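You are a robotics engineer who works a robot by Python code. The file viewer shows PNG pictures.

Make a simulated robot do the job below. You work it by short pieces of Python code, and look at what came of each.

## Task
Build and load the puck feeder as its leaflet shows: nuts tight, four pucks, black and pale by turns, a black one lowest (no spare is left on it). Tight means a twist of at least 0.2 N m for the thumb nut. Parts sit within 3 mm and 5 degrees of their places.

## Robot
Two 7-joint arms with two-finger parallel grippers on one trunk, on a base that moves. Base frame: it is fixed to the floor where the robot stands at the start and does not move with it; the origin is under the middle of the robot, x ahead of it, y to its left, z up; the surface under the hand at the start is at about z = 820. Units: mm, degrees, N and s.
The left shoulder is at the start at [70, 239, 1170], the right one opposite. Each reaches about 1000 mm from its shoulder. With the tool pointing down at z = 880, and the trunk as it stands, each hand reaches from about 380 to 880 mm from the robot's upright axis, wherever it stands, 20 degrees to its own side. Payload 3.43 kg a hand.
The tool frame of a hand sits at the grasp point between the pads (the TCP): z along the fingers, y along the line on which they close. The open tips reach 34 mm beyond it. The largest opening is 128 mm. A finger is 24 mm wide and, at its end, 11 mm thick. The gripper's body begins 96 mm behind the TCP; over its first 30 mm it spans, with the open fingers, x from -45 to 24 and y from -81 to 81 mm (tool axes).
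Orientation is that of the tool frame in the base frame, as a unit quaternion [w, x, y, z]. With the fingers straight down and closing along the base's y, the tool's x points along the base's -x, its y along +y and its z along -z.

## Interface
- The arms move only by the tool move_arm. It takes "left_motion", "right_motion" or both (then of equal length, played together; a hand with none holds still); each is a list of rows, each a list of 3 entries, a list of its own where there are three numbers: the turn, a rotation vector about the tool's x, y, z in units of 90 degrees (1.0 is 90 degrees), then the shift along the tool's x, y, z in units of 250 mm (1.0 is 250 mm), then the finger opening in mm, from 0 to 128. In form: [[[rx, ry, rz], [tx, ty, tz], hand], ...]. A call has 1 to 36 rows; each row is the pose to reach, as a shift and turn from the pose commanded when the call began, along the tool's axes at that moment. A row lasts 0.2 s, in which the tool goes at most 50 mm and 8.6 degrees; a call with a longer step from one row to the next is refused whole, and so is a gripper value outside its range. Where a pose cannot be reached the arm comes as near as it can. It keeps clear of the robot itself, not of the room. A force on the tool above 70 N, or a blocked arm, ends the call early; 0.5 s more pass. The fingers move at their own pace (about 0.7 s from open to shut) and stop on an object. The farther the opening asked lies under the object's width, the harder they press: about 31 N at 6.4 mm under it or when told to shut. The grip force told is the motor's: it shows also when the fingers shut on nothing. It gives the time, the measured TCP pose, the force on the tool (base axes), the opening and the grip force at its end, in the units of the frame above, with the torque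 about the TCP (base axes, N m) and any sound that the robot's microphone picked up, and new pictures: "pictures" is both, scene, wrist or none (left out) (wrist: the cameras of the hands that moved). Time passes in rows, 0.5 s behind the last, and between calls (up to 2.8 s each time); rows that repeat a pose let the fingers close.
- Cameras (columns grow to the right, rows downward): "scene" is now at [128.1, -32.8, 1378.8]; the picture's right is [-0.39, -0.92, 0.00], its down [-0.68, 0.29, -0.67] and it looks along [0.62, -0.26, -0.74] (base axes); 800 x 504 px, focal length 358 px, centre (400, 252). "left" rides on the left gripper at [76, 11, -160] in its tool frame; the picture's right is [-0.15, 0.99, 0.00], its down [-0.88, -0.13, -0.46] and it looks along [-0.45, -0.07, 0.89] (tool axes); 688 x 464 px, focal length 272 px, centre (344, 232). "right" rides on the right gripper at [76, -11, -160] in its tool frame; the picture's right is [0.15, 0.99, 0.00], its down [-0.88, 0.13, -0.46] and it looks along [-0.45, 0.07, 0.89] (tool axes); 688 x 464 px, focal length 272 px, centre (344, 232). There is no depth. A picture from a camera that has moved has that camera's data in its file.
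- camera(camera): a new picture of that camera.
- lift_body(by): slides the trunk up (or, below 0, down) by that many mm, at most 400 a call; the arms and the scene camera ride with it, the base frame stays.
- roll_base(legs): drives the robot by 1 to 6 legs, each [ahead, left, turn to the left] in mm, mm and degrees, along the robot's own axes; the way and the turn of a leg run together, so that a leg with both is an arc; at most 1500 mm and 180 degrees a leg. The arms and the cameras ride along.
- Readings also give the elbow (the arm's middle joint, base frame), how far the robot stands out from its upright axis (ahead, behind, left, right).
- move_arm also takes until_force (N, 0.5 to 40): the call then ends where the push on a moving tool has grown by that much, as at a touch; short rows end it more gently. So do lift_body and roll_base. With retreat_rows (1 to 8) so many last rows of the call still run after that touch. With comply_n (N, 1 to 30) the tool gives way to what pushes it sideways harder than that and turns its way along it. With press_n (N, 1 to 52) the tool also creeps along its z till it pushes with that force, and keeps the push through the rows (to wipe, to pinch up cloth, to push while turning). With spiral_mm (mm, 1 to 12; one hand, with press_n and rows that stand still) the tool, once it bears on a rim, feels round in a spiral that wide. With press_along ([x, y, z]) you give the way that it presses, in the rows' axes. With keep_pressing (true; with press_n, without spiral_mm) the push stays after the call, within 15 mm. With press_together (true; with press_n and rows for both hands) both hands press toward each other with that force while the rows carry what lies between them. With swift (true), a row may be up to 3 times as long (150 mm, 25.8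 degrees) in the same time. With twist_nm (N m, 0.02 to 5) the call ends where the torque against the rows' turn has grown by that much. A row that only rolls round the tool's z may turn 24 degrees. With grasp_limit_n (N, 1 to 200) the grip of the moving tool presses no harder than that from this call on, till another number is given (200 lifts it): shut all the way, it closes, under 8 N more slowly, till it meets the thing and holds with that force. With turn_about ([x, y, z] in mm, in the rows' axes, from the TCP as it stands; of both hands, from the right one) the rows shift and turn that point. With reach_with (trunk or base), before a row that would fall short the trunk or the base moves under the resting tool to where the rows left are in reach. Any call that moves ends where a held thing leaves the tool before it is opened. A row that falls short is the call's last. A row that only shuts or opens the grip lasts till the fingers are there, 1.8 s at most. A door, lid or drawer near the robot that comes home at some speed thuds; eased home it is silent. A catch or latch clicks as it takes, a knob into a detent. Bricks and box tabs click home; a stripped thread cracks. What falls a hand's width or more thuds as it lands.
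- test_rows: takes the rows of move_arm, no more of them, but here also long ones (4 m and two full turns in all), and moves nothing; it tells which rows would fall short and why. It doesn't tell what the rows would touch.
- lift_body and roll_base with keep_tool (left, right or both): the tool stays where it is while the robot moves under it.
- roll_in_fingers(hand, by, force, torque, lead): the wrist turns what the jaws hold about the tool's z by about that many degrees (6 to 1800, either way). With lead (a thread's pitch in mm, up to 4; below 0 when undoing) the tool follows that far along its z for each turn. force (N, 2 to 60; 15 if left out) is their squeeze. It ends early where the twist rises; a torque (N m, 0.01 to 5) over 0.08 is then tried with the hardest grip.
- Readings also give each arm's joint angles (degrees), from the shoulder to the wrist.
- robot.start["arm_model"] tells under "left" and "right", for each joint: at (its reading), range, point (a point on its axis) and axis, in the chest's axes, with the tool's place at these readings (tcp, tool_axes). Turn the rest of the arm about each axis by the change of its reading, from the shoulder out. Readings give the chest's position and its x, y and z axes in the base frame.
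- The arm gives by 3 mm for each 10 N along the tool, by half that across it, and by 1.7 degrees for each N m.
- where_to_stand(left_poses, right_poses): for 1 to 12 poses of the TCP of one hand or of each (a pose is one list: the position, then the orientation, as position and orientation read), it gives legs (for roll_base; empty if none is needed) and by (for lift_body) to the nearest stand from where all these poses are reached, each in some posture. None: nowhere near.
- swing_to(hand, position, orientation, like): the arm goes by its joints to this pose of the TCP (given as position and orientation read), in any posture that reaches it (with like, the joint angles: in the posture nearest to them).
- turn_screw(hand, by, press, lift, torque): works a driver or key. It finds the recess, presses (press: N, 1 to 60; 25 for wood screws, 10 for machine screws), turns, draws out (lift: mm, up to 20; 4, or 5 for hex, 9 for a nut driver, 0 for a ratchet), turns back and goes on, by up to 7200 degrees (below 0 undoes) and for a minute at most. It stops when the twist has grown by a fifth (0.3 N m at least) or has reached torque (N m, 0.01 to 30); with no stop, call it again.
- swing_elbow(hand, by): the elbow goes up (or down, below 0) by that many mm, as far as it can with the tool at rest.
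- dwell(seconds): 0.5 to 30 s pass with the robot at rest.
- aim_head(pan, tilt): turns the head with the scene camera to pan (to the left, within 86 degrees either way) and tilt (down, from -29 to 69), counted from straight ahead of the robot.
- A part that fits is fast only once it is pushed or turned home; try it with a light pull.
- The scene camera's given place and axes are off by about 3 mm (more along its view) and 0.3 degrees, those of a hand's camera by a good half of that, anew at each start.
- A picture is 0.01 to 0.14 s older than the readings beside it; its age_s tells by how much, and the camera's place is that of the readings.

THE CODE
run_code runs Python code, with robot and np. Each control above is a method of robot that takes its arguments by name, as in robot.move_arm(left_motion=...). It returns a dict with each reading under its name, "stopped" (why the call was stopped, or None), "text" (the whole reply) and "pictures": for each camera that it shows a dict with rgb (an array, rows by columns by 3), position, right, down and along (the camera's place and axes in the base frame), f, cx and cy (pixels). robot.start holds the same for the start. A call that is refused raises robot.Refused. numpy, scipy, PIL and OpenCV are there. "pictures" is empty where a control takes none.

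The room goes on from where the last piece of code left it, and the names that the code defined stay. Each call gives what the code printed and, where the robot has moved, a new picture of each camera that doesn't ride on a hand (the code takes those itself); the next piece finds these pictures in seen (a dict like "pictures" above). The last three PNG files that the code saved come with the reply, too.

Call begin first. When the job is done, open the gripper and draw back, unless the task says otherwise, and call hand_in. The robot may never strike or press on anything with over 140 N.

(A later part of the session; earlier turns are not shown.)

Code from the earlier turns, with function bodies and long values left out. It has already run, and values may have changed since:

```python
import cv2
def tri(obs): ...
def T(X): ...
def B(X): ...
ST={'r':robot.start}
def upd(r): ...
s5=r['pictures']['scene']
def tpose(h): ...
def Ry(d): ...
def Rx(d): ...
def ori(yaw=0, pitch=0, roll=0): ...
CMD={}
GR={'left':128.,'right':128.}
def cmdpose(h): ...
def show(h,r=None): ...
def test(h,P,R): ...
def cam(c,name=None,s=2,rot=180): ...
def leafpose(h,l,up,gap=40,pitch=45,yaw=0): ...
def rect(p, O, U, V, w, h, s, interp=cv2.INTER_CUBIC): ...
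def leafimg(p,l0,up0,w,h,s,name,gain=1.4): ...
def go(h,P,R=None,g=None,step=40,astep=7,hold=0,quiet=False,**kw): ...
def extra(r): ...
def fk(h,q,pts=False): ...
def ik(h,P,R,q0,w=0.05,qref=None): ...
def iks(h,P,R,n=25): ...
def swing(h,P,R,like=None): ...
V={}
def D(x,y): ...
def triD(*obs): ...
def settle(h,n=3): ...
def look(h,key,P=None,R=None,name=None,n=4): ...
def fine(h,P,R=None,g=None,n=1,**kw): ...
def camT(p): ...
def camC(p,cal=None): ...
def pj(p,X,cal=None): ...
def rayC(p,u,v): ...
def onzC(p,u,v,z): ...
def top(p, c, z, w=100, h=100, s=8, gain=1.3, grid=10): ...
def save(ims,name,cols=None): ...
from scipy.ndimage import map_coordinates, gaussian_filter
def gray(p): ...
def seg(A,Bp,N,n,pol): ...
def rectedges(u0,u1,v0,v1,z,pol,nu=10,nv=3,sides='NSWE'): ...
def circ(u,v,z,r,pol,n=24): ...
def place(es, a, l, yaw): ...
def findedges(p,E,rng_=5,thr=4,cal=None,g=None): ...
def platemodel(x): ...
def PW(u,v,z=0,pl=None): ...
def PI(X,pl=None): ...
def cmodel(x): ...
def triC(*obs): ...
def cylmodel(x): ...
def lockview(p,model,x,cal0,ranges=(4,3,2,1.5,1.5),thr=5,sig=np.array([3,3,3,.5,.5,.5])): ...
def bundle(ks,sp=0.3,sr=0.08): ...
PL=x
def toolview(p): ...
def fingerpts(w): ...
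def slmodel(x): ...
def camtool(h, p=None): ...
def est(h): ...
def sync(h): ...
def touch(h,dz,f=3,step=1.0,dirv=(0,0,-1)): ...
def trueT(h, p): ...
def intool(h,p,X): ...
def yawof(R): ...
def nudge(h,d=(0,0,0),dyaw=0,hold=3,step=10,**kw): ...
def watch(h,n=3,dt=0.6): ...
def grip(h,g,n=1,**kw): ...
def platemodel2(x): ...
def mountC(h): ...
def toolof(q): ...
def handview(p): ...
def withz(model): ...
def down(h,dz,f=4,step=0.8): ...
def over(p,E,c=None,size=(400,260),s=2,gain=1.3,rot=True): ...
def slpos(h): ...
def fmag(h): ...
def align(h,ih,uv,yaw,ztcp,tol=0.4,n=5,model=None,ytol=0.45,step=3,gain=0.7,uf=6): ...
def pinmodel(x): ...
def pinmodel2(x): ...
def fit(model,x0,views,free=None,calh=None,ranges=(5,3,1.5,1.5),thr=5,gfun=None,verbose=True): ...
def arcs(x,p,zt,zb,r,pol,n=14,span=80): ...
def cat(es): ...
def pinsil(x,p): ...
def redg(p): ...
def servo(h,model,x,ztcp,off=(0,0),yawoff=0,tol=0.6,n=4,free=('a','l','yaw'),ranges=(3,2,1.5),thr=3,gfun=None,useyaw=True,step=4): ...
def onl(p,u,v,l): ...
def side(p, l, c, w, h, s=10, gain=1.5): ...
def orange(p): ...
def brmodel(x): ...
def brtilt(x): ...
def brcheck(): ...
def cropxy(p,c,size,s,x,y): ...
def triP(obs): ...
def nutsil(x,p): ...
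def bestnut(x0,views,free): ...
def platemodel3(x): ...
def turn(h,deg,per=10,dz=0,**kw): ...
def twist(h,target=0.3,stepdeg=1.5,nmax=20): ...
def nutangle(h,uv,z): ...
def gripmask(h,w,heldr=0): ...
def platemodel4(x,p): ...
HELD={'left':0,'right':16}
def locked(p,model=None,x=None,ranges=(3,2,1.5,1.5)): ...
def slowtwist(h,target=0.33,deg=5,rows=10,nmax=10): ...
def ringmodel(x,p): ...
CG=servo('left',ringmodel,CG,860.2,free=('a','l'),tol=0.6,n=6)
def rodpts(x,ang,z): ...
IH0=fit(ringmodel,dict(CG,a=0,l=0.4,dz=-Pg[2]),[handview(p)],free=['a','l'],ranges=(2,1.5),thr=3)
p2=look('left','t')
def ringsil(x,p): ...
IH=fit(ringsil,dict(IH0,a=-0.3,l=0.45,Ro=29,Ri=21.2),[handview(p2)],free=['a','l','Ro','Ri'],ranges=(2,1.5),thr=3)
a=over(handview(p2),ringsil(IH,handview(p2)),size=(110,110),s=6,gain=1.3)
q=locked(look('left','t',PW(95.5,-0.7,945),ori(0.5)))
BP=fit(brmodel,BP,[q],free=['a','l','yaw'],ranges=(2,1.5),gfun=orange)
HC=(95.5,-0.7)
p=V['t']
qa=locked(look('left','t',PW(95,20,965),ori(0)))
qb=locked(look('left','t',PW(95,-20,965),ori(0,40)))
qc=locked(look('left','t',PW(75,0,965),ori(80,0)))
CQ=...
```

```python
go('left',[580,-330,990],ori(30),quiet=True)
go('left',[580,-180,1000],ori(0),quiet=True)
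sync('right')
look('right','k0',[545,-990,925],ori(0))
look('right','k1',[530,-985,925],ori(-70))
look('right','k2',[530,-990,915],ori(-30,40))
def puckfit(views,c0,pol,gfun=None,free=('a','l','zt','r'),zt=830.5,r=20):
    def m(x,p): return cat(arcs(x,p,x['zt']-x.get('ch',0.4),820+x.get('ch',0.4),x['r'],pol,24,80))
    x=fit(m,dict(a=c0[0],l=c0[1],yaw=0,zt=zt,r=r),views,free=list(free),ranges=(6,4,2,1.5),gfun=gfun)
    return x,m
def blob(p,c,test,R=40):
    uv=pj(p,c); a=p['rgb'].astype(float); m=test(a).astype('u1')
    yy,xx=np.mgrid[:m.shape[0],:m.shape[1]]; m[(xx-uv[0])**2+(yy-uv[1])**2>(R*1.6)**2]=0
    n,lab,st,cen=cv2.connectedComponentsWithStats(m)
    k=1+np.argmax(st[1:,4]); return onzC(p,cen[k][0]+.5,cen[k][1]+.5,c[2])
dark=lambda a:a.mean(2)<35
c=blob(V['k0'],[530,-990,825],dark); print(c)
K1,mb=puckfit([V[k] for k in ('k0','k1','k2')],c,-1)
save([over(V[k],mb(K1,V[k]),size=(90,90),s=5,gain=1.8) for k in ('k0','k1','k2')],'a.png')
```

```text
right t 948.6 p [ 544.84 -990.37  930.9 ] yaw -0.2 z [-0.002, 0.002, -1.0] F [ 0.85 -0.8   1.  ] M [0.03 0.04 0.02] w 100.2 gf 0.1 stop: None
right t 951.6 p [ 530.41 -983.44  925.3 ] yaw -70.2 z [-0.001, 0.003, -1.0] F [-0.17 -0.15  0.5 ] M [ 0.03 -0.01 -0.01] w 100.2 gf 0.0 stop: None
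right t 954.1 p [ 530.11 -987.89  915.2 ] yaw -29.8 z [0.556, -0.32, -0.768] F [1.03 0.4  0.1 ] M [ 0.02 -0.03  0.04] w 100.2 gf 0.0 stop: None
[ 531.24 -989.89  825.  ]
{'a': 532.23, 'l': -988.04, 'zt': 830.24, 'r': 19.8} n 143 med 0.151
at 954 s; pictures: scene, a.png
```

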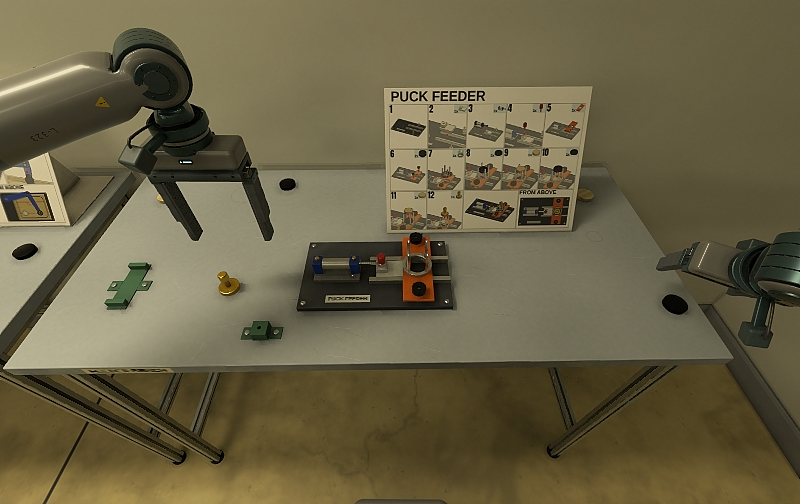

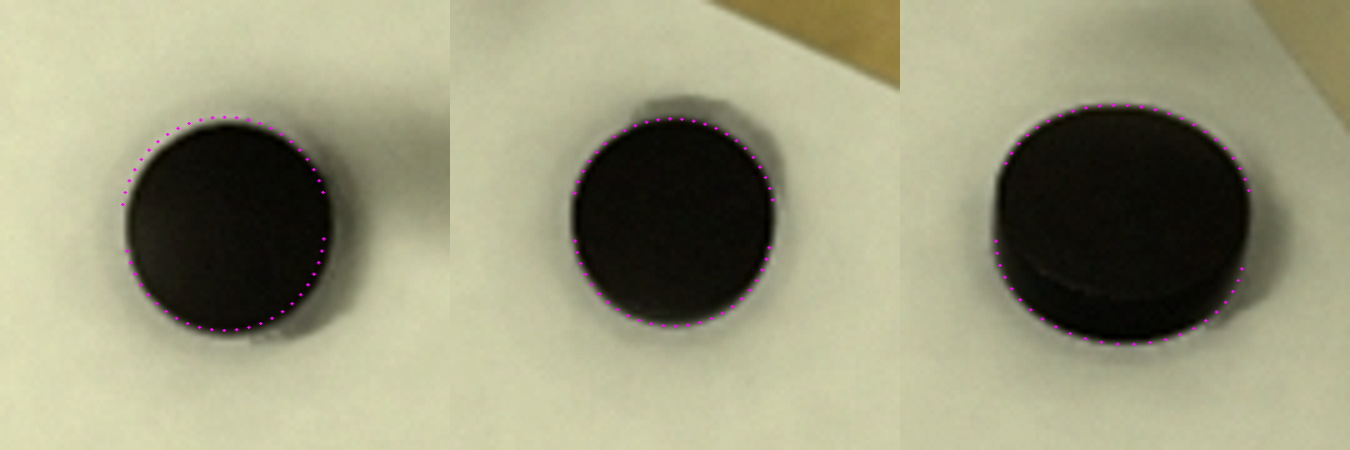

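```python
def pickpuck(h,K,m,yaw,gfun=None,z=858.7):
    go(h,[K['a'],K['l'],925],ori(yaw),g=56,hold=2,quiet=True); sync(h)
    go(h,[K['a'],K['l'],888],ori(yaw),hold=3,step=12)
    K=servo(h,m,K,872,free=('a','l'),tol=1.2,n=2,ranges=(5,3,2,1.5),useyaw=False,gfun=gfun)
    K=servo(h,m,K,z,free=('a','l'),tol=0.6,n=5,useyaw=False,gfun=gfun)
    pa=V['t']; Pa=est(h)[0]
    grip(h,0,6,grasp_limit_n=20)
    Pg=(est(h)[0]+Pa)/2; print(Pg)
    nudge(h,[0,0,12],step=3,hold=0,quiet=True); nudge(h,[0,0,70],step=20,hold=2)
    p=cam(h); p['hand']=h; hv=handview(p)
    mh=lambda x,p: m(x,p)
    ih=fit(m,dict(K,a=0,l=0.45,dz=-Pg[2]),[hv],free=['a','l'],ranges=(3,2,1.5),gfun=gfun); ih['below']=37; ih['hang']=Pg[2]-820
    HELD[h]=21
    save([over(pa,m(K,pa),size=(90,90),s=6,gain=1.8),over(hv,m(ih,hv),size=(90,90),s=6,gain=1.8)],'a.png')
    return ih
IH=pickpuck('right',K1,mb,0)
```

```text
right t 958.1 p [ 530.68 -987.31  888.2 ] yaw -0.3 z [-0.001, -0.008, -1.0] F [ 0.29  0.08 -0.5 ] M [-0.02 -0.01  0.04] w 56.7 gf 0.0 stop: None
servo [ 531.61 -989.04    0.  ] d [ -0.85  -1.81 -16.1 ] dyaw 0.00 tilt [-0.002, -0.006] n 48 w 56.7
servo [ 531.33 -988.96    0.  ] d [-0.84  1.12  0.85] dyaw 0.00 tilt [0.005, 0.004] n 48 w 56.7
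servo [ 531.32 -988.96    0.  ] d [ -0.84   1.12 -12.45] dyaw 0.00 tilt [0.005, 0.004] n 48 w 56.7
servo [ 531.49 -989.33    0.  ] d [ 0.16  0.77 -0.1 ] dyaw 0.00 tilt [0.004, 0.004] n 48 w 56.7
servo [ 531.54 -989.36    0.  ] d [0.29 0.39 0.09] dyaw 0.00 tilt [0.005, 0.004] n 48 w 56.7
right t 963.9 p [ 529.91 -989.4   860.  ] yaw -0.3 z [0.003, 0.005, -1.0] F [0.  0.  0.7] M [ 0.01 -0.03  0.02] w 40.0 gf 18.2 stop: None
[ 530.65 -989.48  859.34]
right t 966.6 p [ 529.85 -988.06  943.7 ] yaw -0.3 z [0.003, 0.006, -1.0] F [0.45 0.23 0.1 ] M [0. 0. 0.] w 40.0 gf 18.2 stop: None
{'a': 0.34, 'l': 0.42} n 48 med 0.059
at 967 s; pictures: scene, a.png
```

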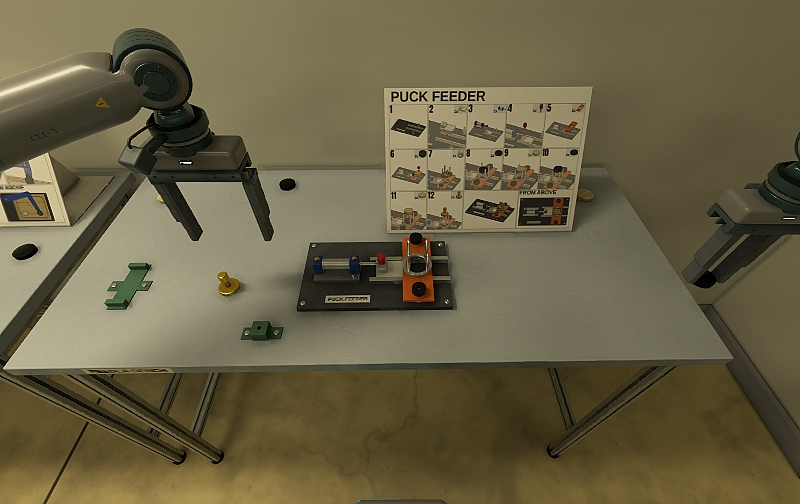

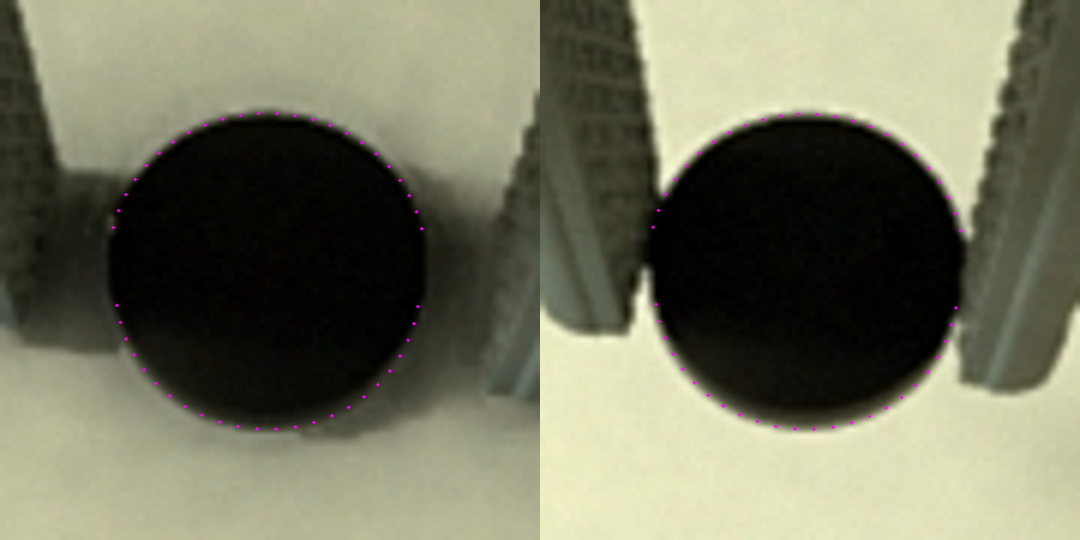

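```python
def intocage(h,ih,uv,zend,yaw=0.5):
    ih=dict(ih,yaw=0)
    go(h,PW(*uv,968),ori(yaw),step=30,hold=3); sync(h)
    align(h,ih,uv,0,950,tol=0.6,n=5,ytol=0.8)
    for z in (936,915,900):
        if z<zend+3: break
        P,R=align(h,ih,uv,0,z,tol=0.6,n=3,ytol=0.8,step=2,uf=3)
        if ST['r']['stopped']: print('stopped'); return
    return P
nudge('right',[20,0,25],step=15,hold=0,quiet=True)
intocage('right',IH,(95.3,-0.4),891.5)
save([over(V['tq'],ringmodel(CQ,V['tq']),size=(140,150),s=6,gain=1.5)],'a.png')
```

```text
right t 972.5 p [ 608.85 -500.01  966.4 ] yaw 0.2 z [0.002, 0.0, -1.0] F [-0.1  -0.03 -0.2 ] M [0.03 0.02 0.01] w 40.0 gf 18.1 stop: None
align part uv [96.44  1.21] z 966.09 dyaw 0.38 tilt [0.002, 0.001] n 125/135 shift 1.7 F 0.2 w 40.0
align part uv [95.18  0.94] z 951.19 dyaw 0.36 tilt [0.002, -0.001] n 116/138 shift 0.8 F 0.3 w 40.0
align part uv [96.49 -0.  ] z 950.34 dyaw 0.40 tilt [0.002, -0.001] n 117/140 shift 0.5 F 0.9 w 40.0
align part uv [94.04 -0.99] z 949.21 dyaw 0.37 tilt [0.002, -0.001] n 118/140 shift 0.6 F 1.7 w 40.0
align part uv [95.36 -0.67] z 950.32 dyaw 0.40 tilt [0.002, -0.001] n 118/139 shift 0.5 F 0.9 w 40.0
align part uv [95.37 -0.68] z 950.34 dyaw 0.40 tilt [0.002, -0.001] n 118/139 shift 0.6 F 0.9 w 40.0
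align part uv [96.57 -0.48] z 936.53 dyaw 0.38 tilt [0.002, -0.001] n 122/142 shift 1.4 F 0.5 w 40.0
align part uv [94.87 -0.47] z 935.54 dyaw 0.36 tilt [0.002, -0.001] n 119/141 shift 1.2 F 1.2 w 40.0
align part uv [94.87 -0.47] z 935.54 dyaw 0.36 tilt [0.002, -0.001] n 119/141 shift 1.2 F 1.2 w 40.0
align part uv [95.73 -0.85] z 915.78 dyaw 0.38 tilt [0.002, -0.001] n 118/140 shift 1.4 F 0.8 w 40.0
align part uv [95.72 -0.85] z 915.78 dyaw 0.38 tilt [0.002, -0.001] n 118/140 shift 1.4 F 0.8 w 40.0
align part uv [94.4  -0.65] z 899.05 dyaw 0.38 tilt [0.002, -0.001] n 114/140 shift 0.3 F 1.6 w 40.0
align part uv [94.65  0.32] z 900.60 dyaw 0.37 tilt [0.002, -0.0] n 117/141 shift 0.8 F 1.4 w 40.0
at 986 s; pictures: scene, a.png
```

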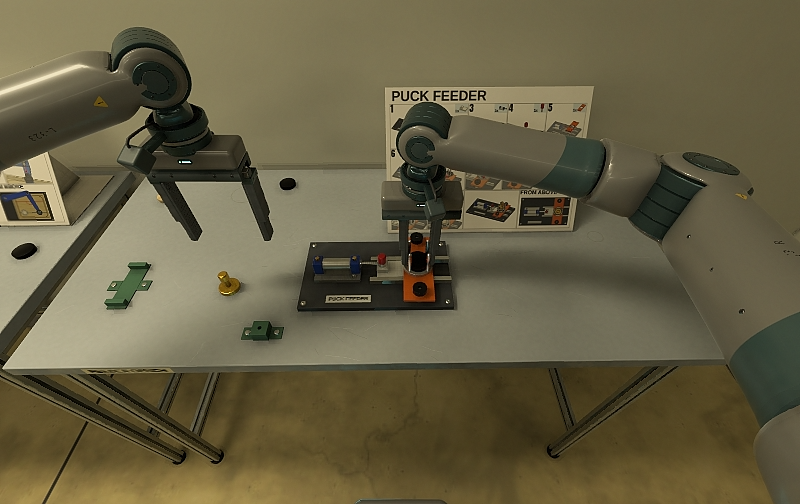

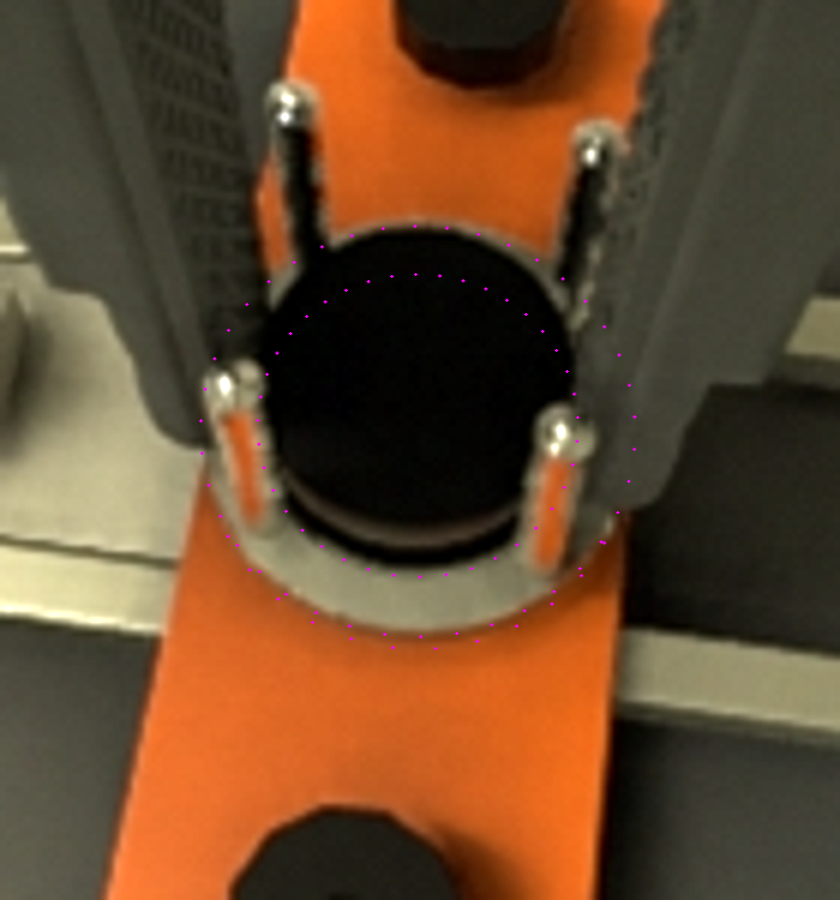

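```python
nudge('right',[0,-0.6,0],hold=1,quiet=True)
r=down('right',9,2.5,0.6)
P,R=align('right',IH,(95.3,-0.3),None,None,n=1)
x=fit(ringmodel,CQ,[V['tq']],free=['a','l'],ranges=(2,1.5),thr=3); print(PI([x['a'],x['l'],0]))
save([over(V['tq'],ringmodel(x,V['tq']),size=(120,130),s=6,gain=1.5)],'a.png')
```

```text
right t 990.7 p [ 608.4  -501.39  891.7 ] yaw 0.2 z [0.002, 0.0, -1.0] F [-0.19 -0.05 -0.2 ] M [-0.01 -0.03  0.03] w 40.0 gf 18.3 stop: stopped in row 18 (right hand): the force on the tool changed by as much as was asked; the commanded pose now lies on the row's line, as far along as the tool got
align part uv [96.69 -0.22] z 891.93 dyaw 0.00 tilt [0.001, -0.001] n 117/137 shift 0.9 F 0.3 w 40.0
{'a': 609.77, 'l': -499.93} n 54 med 0.548
[95.33  0.27  0.  ]
at 991 s; pictures: scene, a.png
```

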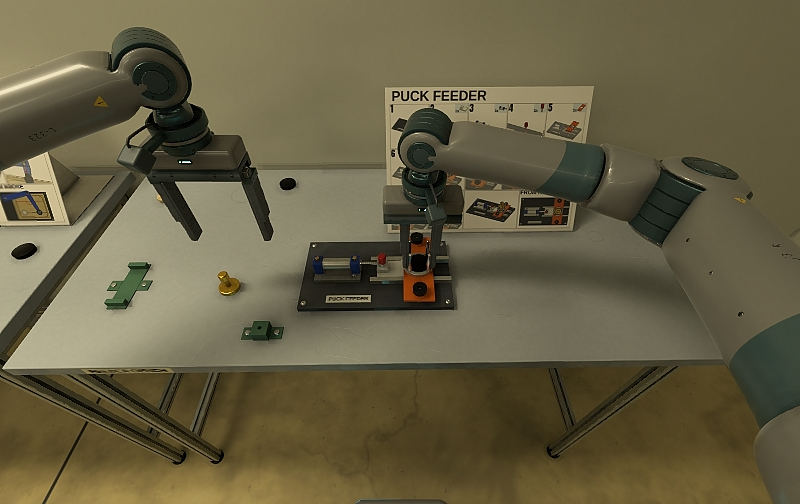

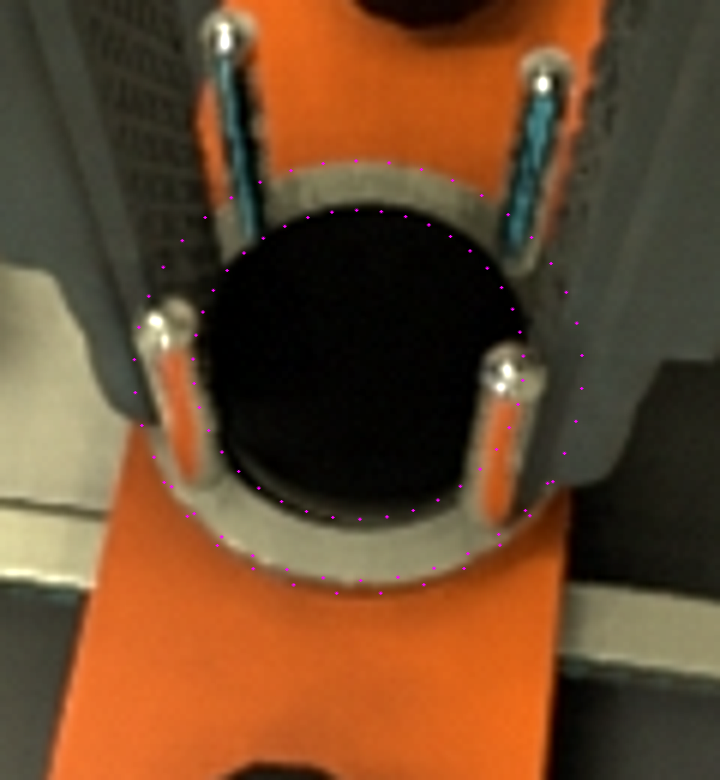

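```python
nudge('right',[0.2,0.9,0.5],hold=2,quiet=True)
P,R=align('right',IH,(95.3,-0.3),None,None,n=1)
def release(h,g=48):
    grip(h,g,3); HELD[h]=0
    r=nudge(h,[0,0,25],step=4,hold=0,quiet=True,until_force=4)
    if r['stopped']: show(h); return
    P=cmdpose(h)[0]
    r=go(h,[P[0],P[1],960],None,step=5,hold=2,until_force=4); sync(h)
def inspect_cage(h,ztop,name='a.png'):
    GR[h]=110
    qa=locked(look(h,'t',PW(95,60,965),ori(0)))
    qb=locked(look(h,'t',PW(95,-10,965),ori(0,35)))
    pts=place(circ(95.3,-0.3,ztop,20,1,24),PL['a'],PL['l'],PL['yaw'])[0]
    save([over(q,pts,size=(100,110),s=7,gain=2.2) for q in (qa,qb)],name)
    return qa,qb
release('right')
qa,qb=inspect_cage('right',841.7)
```

```text
align part uv [95.96 -0.22] z 891.86 dyaw 0.00 tilt [0.002, -0.001] n 118/136 shift 0.6 F 1.0 w 40.0
right t 992.4 p [ 607.79 -500.31  892.6 ] yaw 0.2 z [0.0, -0.002, -1.0] F [ 0.41  0.74 -0.1 ] M [0.04 0.02 0.01] w 48.0 gf 0.1 stop: None
right t 996.7 p [ 607.36 -499.91  959.  ] yaw 0.2 z [0.0, -0.002, -1.0] F [ 0.05 -0.19  0.4 ] M [-0.04 -0.    0.01] w 48.0 gf 0.1 stop: None
right t 997.9 p [ 670.75 -497.67  964.6 ] yaw 0.2 z [-0.005, 0.005, -1.0] F [-0.31 -1.13 -0.6 ] M [ 0.01 -0.02  0.  ] w 109.8 gf 0.0 stop: None
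right t 999.8 p [ 599.84 -499.03  963.  ] yaw -0.2 z [0.572, 0.001, -0.82] F [-0.07 -0.85  0.3 ] M [-0.02  0.    0.01] w 109.8 gf 0.0 stop: None
at 1000 s; pictures: scene, a.png
```

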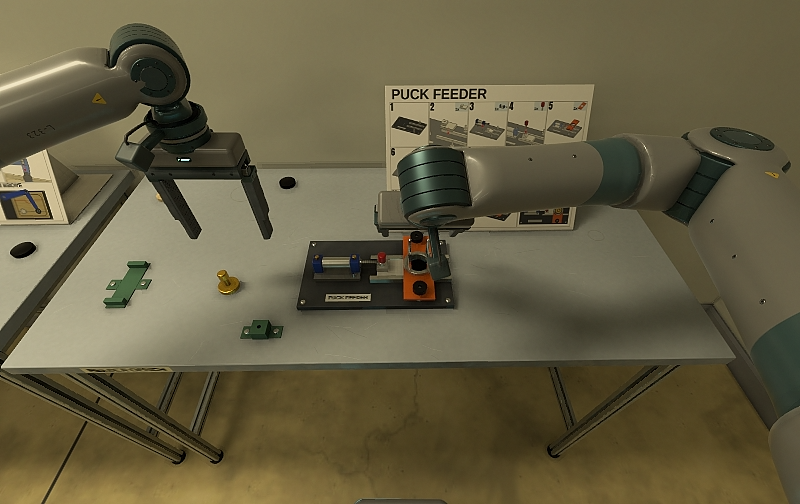

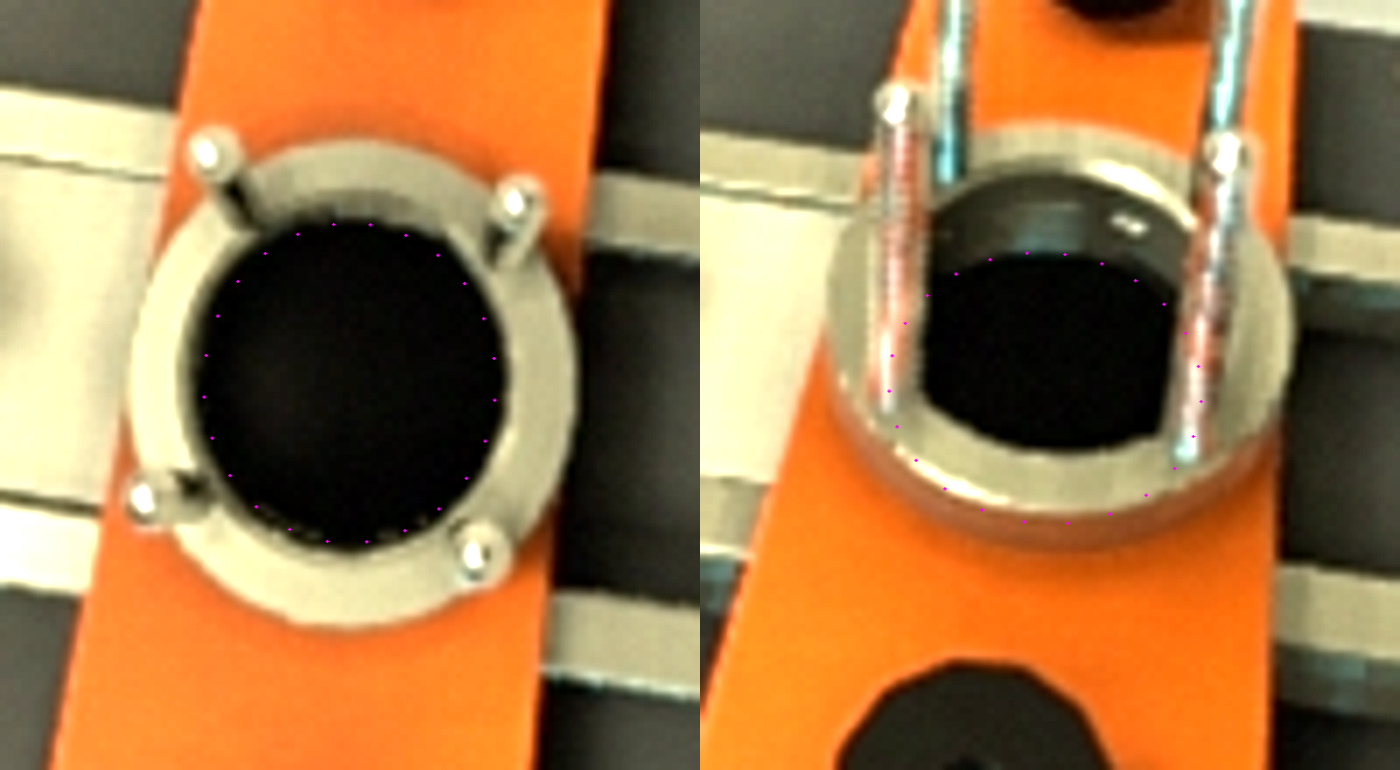

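```python
go('right',PW(95,0,970),ori(90),quiet=True)
qa=locked(look('right','t',PW(95,-25,965),ori(180))); print(qa['nin'])
qb=locked(look('right','t',PW(70,0,965),ori(90,15))); print(qb['nin'])
go('right',[609,-620,965],ori(90,40),quiet=True)
qc=locked(look('right','t',[609,-620,900],ori(90,52))); print(qc['nin'])
pts=place(circ(95.3,-0.3,841.7,20,1,24),PL['a'],PL['l'],PL['yaw'])[0]
pb=place(circ(95.3,-0.3,831.7,20,1,24),PL['a'],PL['l'],PL['yaw'])[0]
save([over(qa,pts,size=(80,80),s=7,gain=2.2),over(qb,pts,size=(80,80),s=7,gain=2.2),over(qc,pb[np.argsort(pb[:,1])[:9]],c=PW(110,0,845),size=(80,80),s=7,gain=3.5)],'a.png')
```

```text
right t 1006.6 p [ 587.35 -498.61  964.3 ] yaw 179.9 z [-0.003, 0.004, -1.0] F [-0.3   0.33 -0.3 ] M [-0.01 -0.01  0.  ] w 109.8 gf 0.0 stop: None
125/164 shift 0.8
right t 1010.1 p [ 611.63 -474.6   966.5 ] yaw 90.0 z [-0.004, 0.261, -0.965] F [-0.77  0.51 -0.4 ] M [-0.03  0.02  0.01] w 109.8 gf 0.1 stop: None
125/164 shift 1.3
right t 1014.1 p [ 609.43 -618.12  901.3 ] yaw 89.9 z [0.003, 0.792, -0.61] F [-0.25  0.87  1.3 ] M [-0.   -0.02  0.  ] w 109.8 gf 0.0 stop: None
99/155 shift 1.2
at 1014 s; pictures: scene, a.png
```

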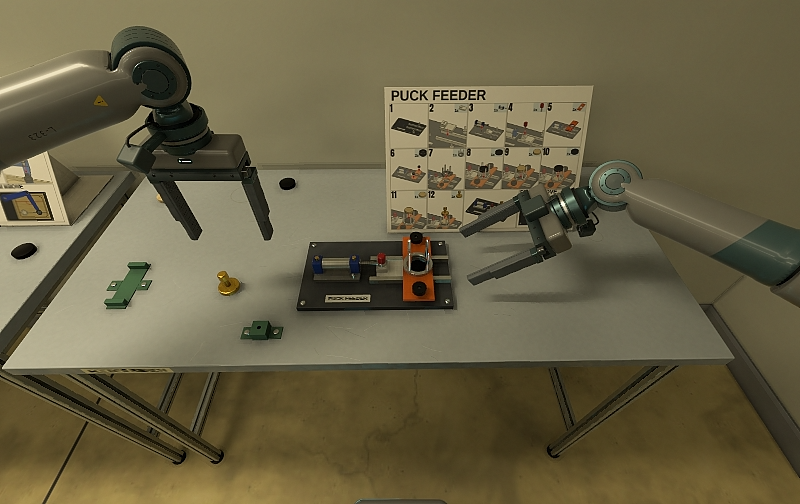

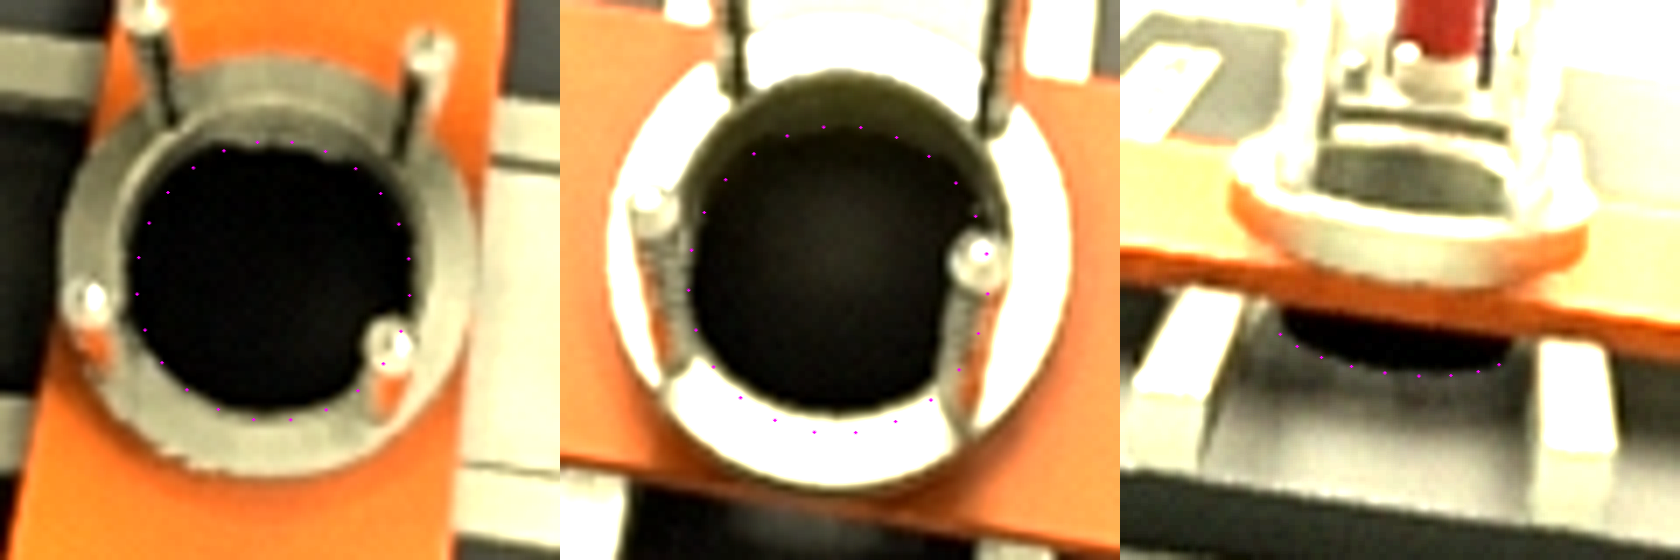

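```python
go('right',[580,-680,990],ori(90,20),quiet=True)
go('right',[540,-700,1030],ori(90),quiet=True)
r=upd(robot.roll_base(legs=[[50,-290,0]])); CMD.clear(); extra(r)
print(T([*r['robot x, y, heading'][:2],0]),r['robot x, y, heading'][2]); show('left');show('right')
sync('right')
p=look('right','m0',[700,-985,1010],ori(60),'a.png')
print(ST['r']['right_joint angles'],T(ST['r']['right_elbow']))
```

```text
[  68.5  -762.14    0.  ] -16.6
left t 1018.7 p [ 628.61 -480.6  1000.2 ] yaw -0.4 z [-0.005, 0.007, -1.0] F [-0.27  0.23 -0.7 ] M [ 0.07 -0.01  0.02] w 110.2 gf 0.0 stop: None
right t 1018.7 p [ 588.32 -999.68 1030.4 ] yaw 89.7 z [-0.001, 0.008, -1.0] F [-0.07 -0.12  0.6 ] M [0.07 0.06 0.02] w 109.8 gf 0.0 stop: None
right t 1020.6 p [ 698.43 -983.7  1011.4 ] yaw 60.0 z [0.001, -0.004, -1.0] F [ 0.04 -0.51 -0.6 ] M [-0.01 -0.01 -0.02] w 109.8 gf 0.1 stop: None
[92.2, 39.0, -85.0, 97.2, 92.3, -96.1, -2.4] [  486.45 -1248.62  1213.1 ]
at 1021 s; pictures: scene, a.png
```

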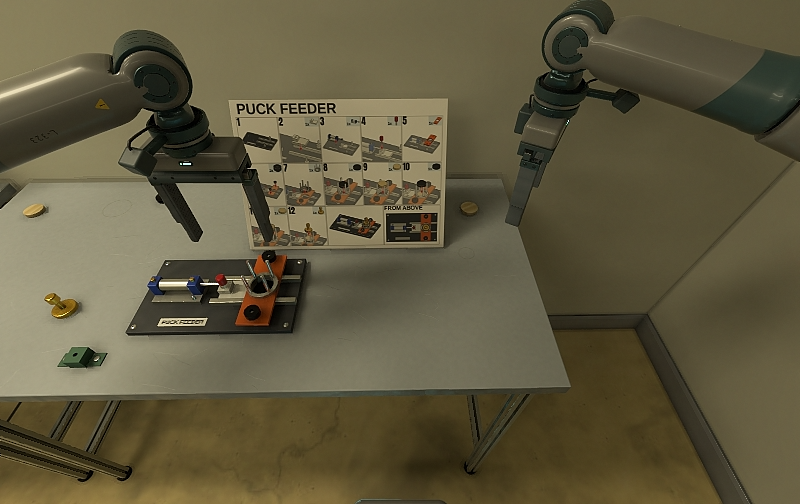

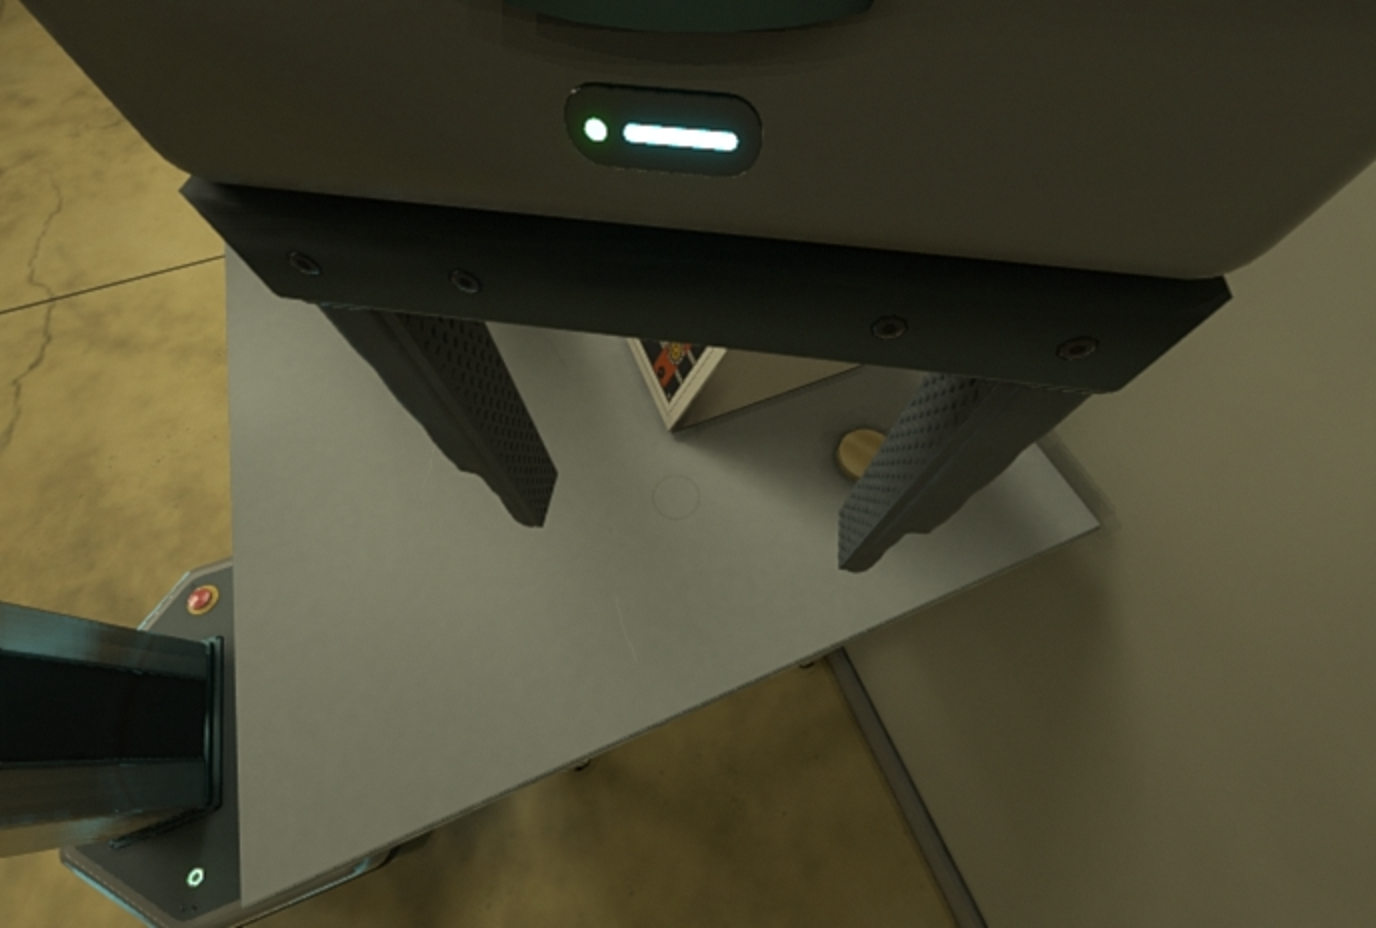

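```python
p=V['m0']
print('leaf corner',onzC(p,*D(672,431),821),'foot',onzC(p,*D(855,367),821),'table corner',onzC(p,*D(1097,526),820),'puck',onzC(p,*D(866,452),830))
s=seen['scene']; s['hand']='scene'
print('scene puck',onzC(s,469,207.5,830),'leaf BR',onzC(s,444,247,821))
X,e=tri([(s,448,98.5),(s5,480,103.5)]); print('leaf TR',T(X),e)
test('right',[858,-940,860],ori(90))
print(fk('right',ik('right',np.array([858,-935,860.]),ori(90),ST['r']['right_joint angles'])[0],True)[2][3:])
```

```text
leaf corner [ 735.3  -854.37  821.  ] foot [ 892.87 -853.43  821.  ] table corner [  980.59 -1033.86   820.  ] puck [ 856.9  -927.66  830.  ]
scene puck [ 865.24 -937.4   830.  ] leaf BR [ 743.67 -865.76  821.  ]
leaf TR [ 876.12 -861.13 1092.75] [array([0.1, 0.7]), array([-0.1, -0.6])]
every row is in reach
[array([  554.78, -1079.04,  1136.98]), array([  663.03, -1052.04,  1121.89]), array([ 858.06, -935.01, 1096.01]), array([ 858.  , -935.04, 1041.01])]
at 1021 s; pictures: scene
```

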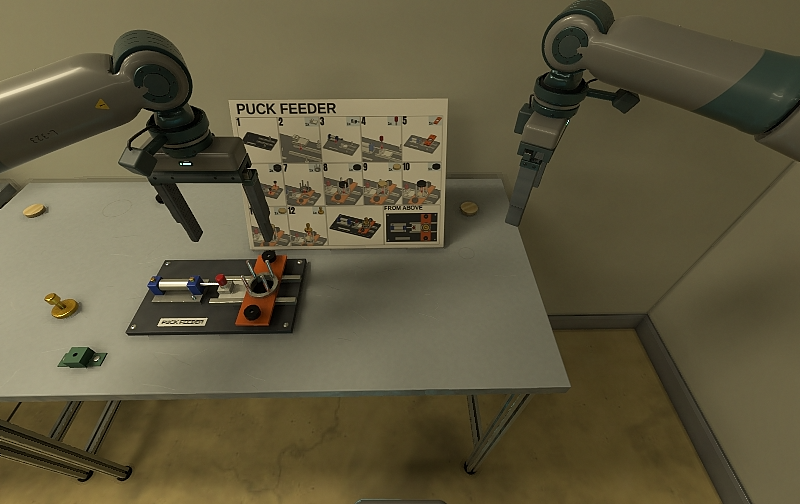

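```python
def yel(p):
    a=p['rgb'].astype(float); return gaussian_filter((a[...,0]-a[...,2])*1.5,0.5)
Rp=ori(90,15)
go('right',[780,-985,960],Rp,g=56,step=25,until_force=10)
go('right',[857,-950,935],Rp,step=12,hold=3,until_force=8); sync('right')
p=look('right','m1')
pale=lambda a:(a[...,0]-a[...,2]>40)&(a[...,0]>a[...,1]*1.12)
c=blob(p,[857,-928,826],pale,30); print(c)
K2,mp=puckfit([p],c,1,yel,free=('a','l'),zt=830.2,r=19.9)
save(over(p,mp(K2,p),size=(200,160),s=5,gain=1.8),'a.png')
print(ST['r']['right_joint angles'],T(ST['r']['right_elbow']))
```

```text
right t 1025.1 p [ 778.65 -982.2   960.1 ] yaw 90.0 z [-0.0, 0.259, -0.966] F [ 0.1   0.03 -0.3 ] M [-0.04  0.01 -0.02] w 55.8 gf 0.1 stop: None
right t 1029.4 p [ 854.77 -948.19  935.9 ] yaw 90.0 z [-0.001, 0.255, -0.967] F [0.04 0.22 0.4 ] M [ 0.   -0.01 -0.03] w 55.8 gf 0.0 stop: None
right t 1029.4 p [ 854.77 -948.19  935.9 ] yaw 90.0 z [-0.001, 0.255, -0.967] F [0.04 0.22 0.4 ] M [ 0.   -0.01 -0.03] w 55.8 gf 0.0 stop: None
[ 856.65 -927.95  826.  ]
{'a': 856.78, 'l': -928.0} n 35 med 0.081
[83.7, 23.3, -80.8, 53.7, 94.3, -84.5, -61.3] [  539.82 -1144.14  1159.9 ]
at 1029 s; pictures: scene, a.png
```

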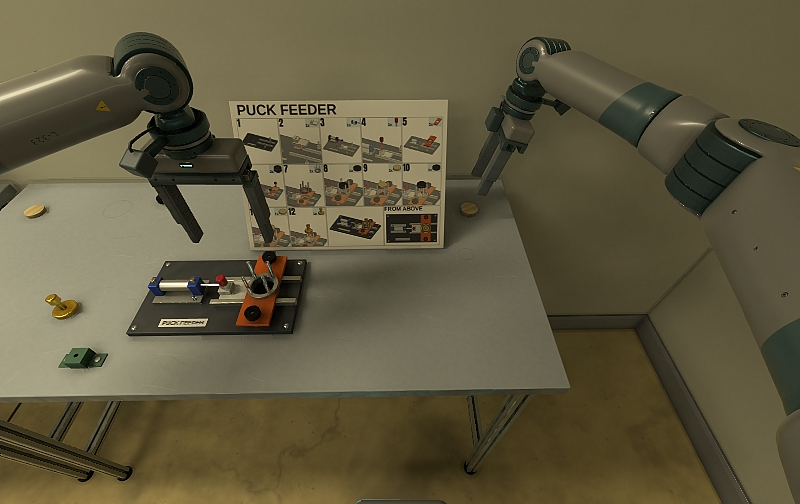

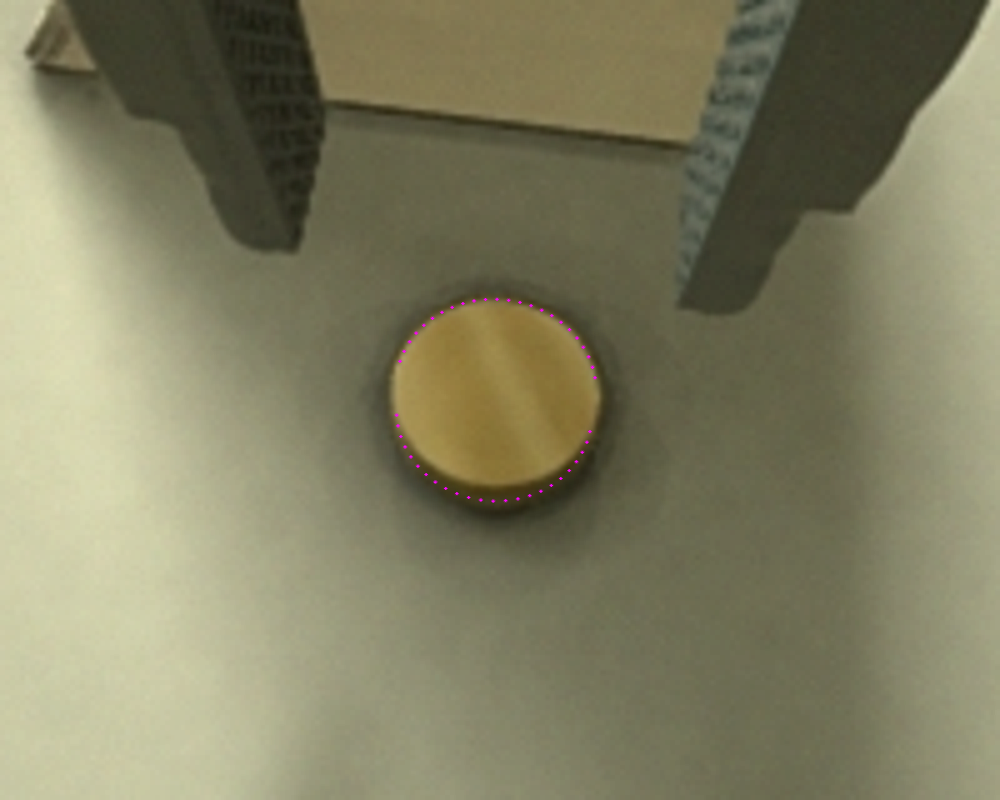

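```python
def tiltservo(h,K,m,R,ztip,gfun,n=4,tol=0.8):
    for k in range(n):
        p=cam(h); p['hand']=h; V['t']=p
        K=fit(m,K,[p],free=['a','l'],ranges=(4,2,1.5),gfun=gfun,verbose=False)
        P,Rr=camtool(h,p)
        tgt=np.array([K['a'],K['l']+0.8,ztip])-34*R[:,2]; d=tgt-P
        print('servo',np.round([K['a'],K['l']],2),d,K['_n'])
        if np.abs(d).max()<tol or k==n-1: break
        Pc,Rc=cmdpose(h); r=go(h,Pc+np.where(np.abs(d)<2,d*.7,d),Rc,step=4,hold=2,quiet=True,until_force=4)
        if r['stopped']: sync(h); show(h); break
    return K
K2=tiltservo('right',K2,mp,Rp,842,yel,3,1.2)
K2=tiltservo('right',K2,mp,Rp,825.2,yel,4,0.8)
grip('right',0,6,grasp_limit_n=20); Pg=est('right')[0]; print(Pg)
nudge('right',[0,-3,15],step=4,hold=0,quiet=True)
nudge('right',[-20,-20,35],step=12,hold=0)
p=cam('right','a.png',1)
go('right',[720,-965,915],Rp,step=25,quiet=True)
go('right',[600,-900,900],Rp,step=25,hold=2); sync('right')
go('right',[600,-900,Pg[2]+6],Rp,step=6,hold=2,until_force=4)
```

```text
servo [ 856.81 -928.03] [  1.06  10.66 -60.89] 35
servo [ 857.75 -930.44] [ 0.32 -0.94  0.07] 37
servo [ 857.72 -930.43] [  0.29  -0.93 -16.73] 43
servo [ 857.01 -928.09] [-0.59 -0.03 -0.39] 39
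right t 1037.6 p [ 856.99 -937.69  857.  ] yaw 90.0 z [-0.001, 0.255, -0.967] F [ 0.85 -0.07  0.1 ] M [ 0.02  0.01 -0.02] w 40.0 gf 17.5 stop: None
[ 858.01 -937.04  857.33]
right t 1040.0 p [ 835.89 -961.53  908.  ] yaw 89.8 z [-0.001, 0.255, -0.967] F [0.07 0.12 0.7 ] M [-0.04  0.05  0.02] w 40.0 gf 18.3 stop: None
right t 1043.4 p [ 599.93 -900.78  900.6 ] yaw 90.0 z [-0.004, 0.254, -0.967] F [-0.41 -0.01 -0.3 ] M [-0.01 -0.01 -0.02] w 40.0 gf 17.8 stop: None
right t 1045.4 p [ 598.23 -900.64  863.2 ] yaw 90.0 z [0.002, 0.262, -0.965] F [ 0.05 -0.19  0.1 ] M [0.02 0.01 0.  ] w 40.0 gf 18.4 stop: None
at 1045 s; pictures: scene, a.png
```

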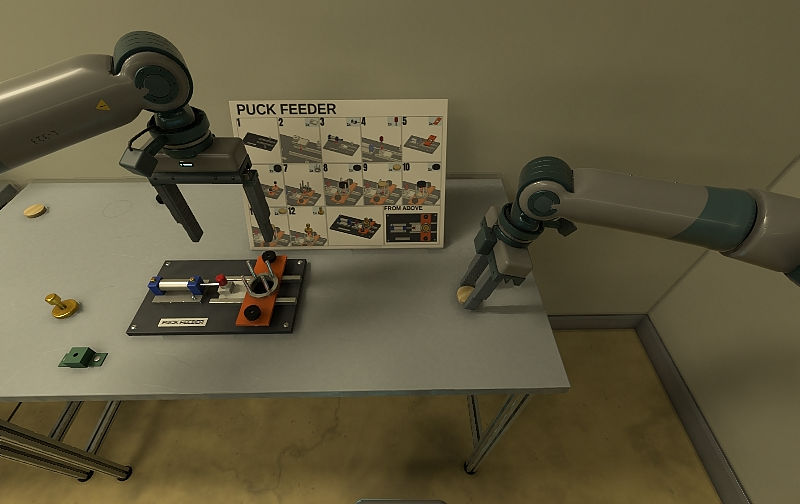

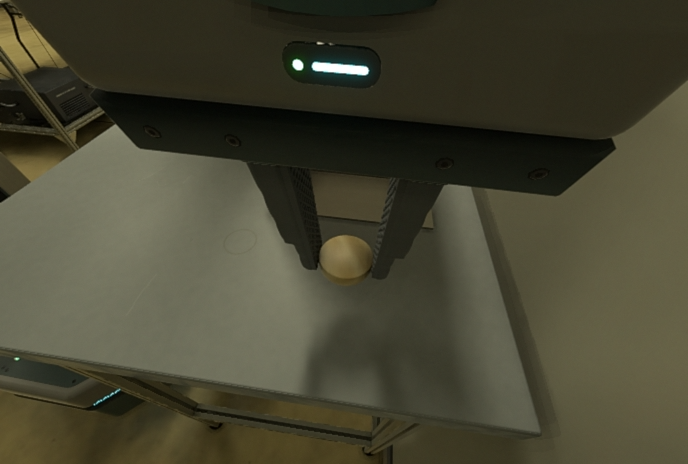

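```python
r=down('right',9,2.5,0.6)
grip('right',56,3)
nudge('right',[0,-5,25],step=6,hold=0,quiet=True)
p=look('right','m2',[600,-891,915],ori(0))
c=blob(p,[600,-891,826],pale,30); print(c)
K2,mp=puckfit([p],c,1,yel,free=('a','l'),zt=830.2,r=19.9)
IH=pickpuck('right',K2,mp,0,yel)
```

```text
right t 1049.0 p [ 598.56 -901.07  856.9 ] yaw 90.0 z [0.002, 0.262, -0.965] F [-0.32  0.01 -1.1 ] M [ 0.02 -0.02 -0.01] w 40.0 gf 18.1 stop: stopped in row 15 (right hand): the force on the tool changed by as much as was asked; the commanded pose now lies on the row's line, as far along as the tool got
right t 1050.1 p [ 598.48 -900.78  857.  ] yaw 90.0 z [0.002, 0.262, -0.965] F [ 0.19 -0.67  0.  ] M [-0.02  0.   -0.03] w 56.1 gf 0.0 stop: None
right t 1055.6 p [ 602.22 -890.89  913.2 ] yaw 0.4 z [-0.002, 0.002, -1.0] F [-0.15  0.17  0.2 ] M [-0.06  0.02  0.  ] w 56.1 gf 0.1 stop: None
[ 599.46 -894.21  826.  ]
{'a': 599.05, 'l': -893.38} n 48 med 0.254
right t 1057.6 p [ 598.55 -892.24  887.8 ] yaw -0.2 z [0.004, 0.001, -1.0] F [-0.38 -0.11  0.  ] M [ 0.01 -0.04  0.01] w 56.1 gf 0.1 stop: None
servo [ 599.07 -892.52    0.  ] d [ -1.2    0.67 -15.25] dyaw 0.00 tilt [0.004, -0.0] n 46 w 56.1
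servo [ 599.56 -891.73    0.  ] d [-0.01  1.48 -0.85] dyaw 0.00 tilt [0.004, 0.001] n 41 w 56.1
servo [ 599.61 -891.79    0.  ] d [  0.04   1.43 -14.15] dyaw 0.00 tilt [0.004, 0.001] n 42 w 56.1
servo [ 599.46 -891.59    0.  ] d [ 1.89 -0.03 -1.92] dyaw 0.00 tilt [0.003, -0.001] n 41 w 56.1
servo [ 599.31 -891.69    0.  ] d [-0.81  0.49  0.95] dyaw 0.00 tilt [0.004, -0.0] n 40 w 56.1
servo [ 599.37 -891.63    0.  ] d [ 0.83  0.79 -0.86] dyaw 0.00 tilt [0.003, 0.0] n 40 w 56.1
servo [ 598.25 -891.03    0.  ] d [ 0.16 -0.04  0.11] dyaw 0.00 tilt [0.003, 0.001] n 41 w 56.1
right t 1064.9 p [ 598.3  -890.96  856.9 ] yaw -0.2 z [0.002, -0.002, -1.0] F [-1.04  0.74  0.4 ] M [0.03 0.01 0.04] w 39.9 gf 18.1 stop: None
[ 598.53 -891.39  857.77]
right t 1067.4 p [ 599.33 -890.56  942.4 ] yaw -0.2 z [0.002, -0.002, -1.0] F [-1.07  0.84  0.3 ] M [-0.03 -0.01 -0.03] w 40.1 gf 18.8 stop: None
{'a': -0.67, 'l': 0.9} n 39 med 0.206
at 1067 s; pictures: scene, a.png
```

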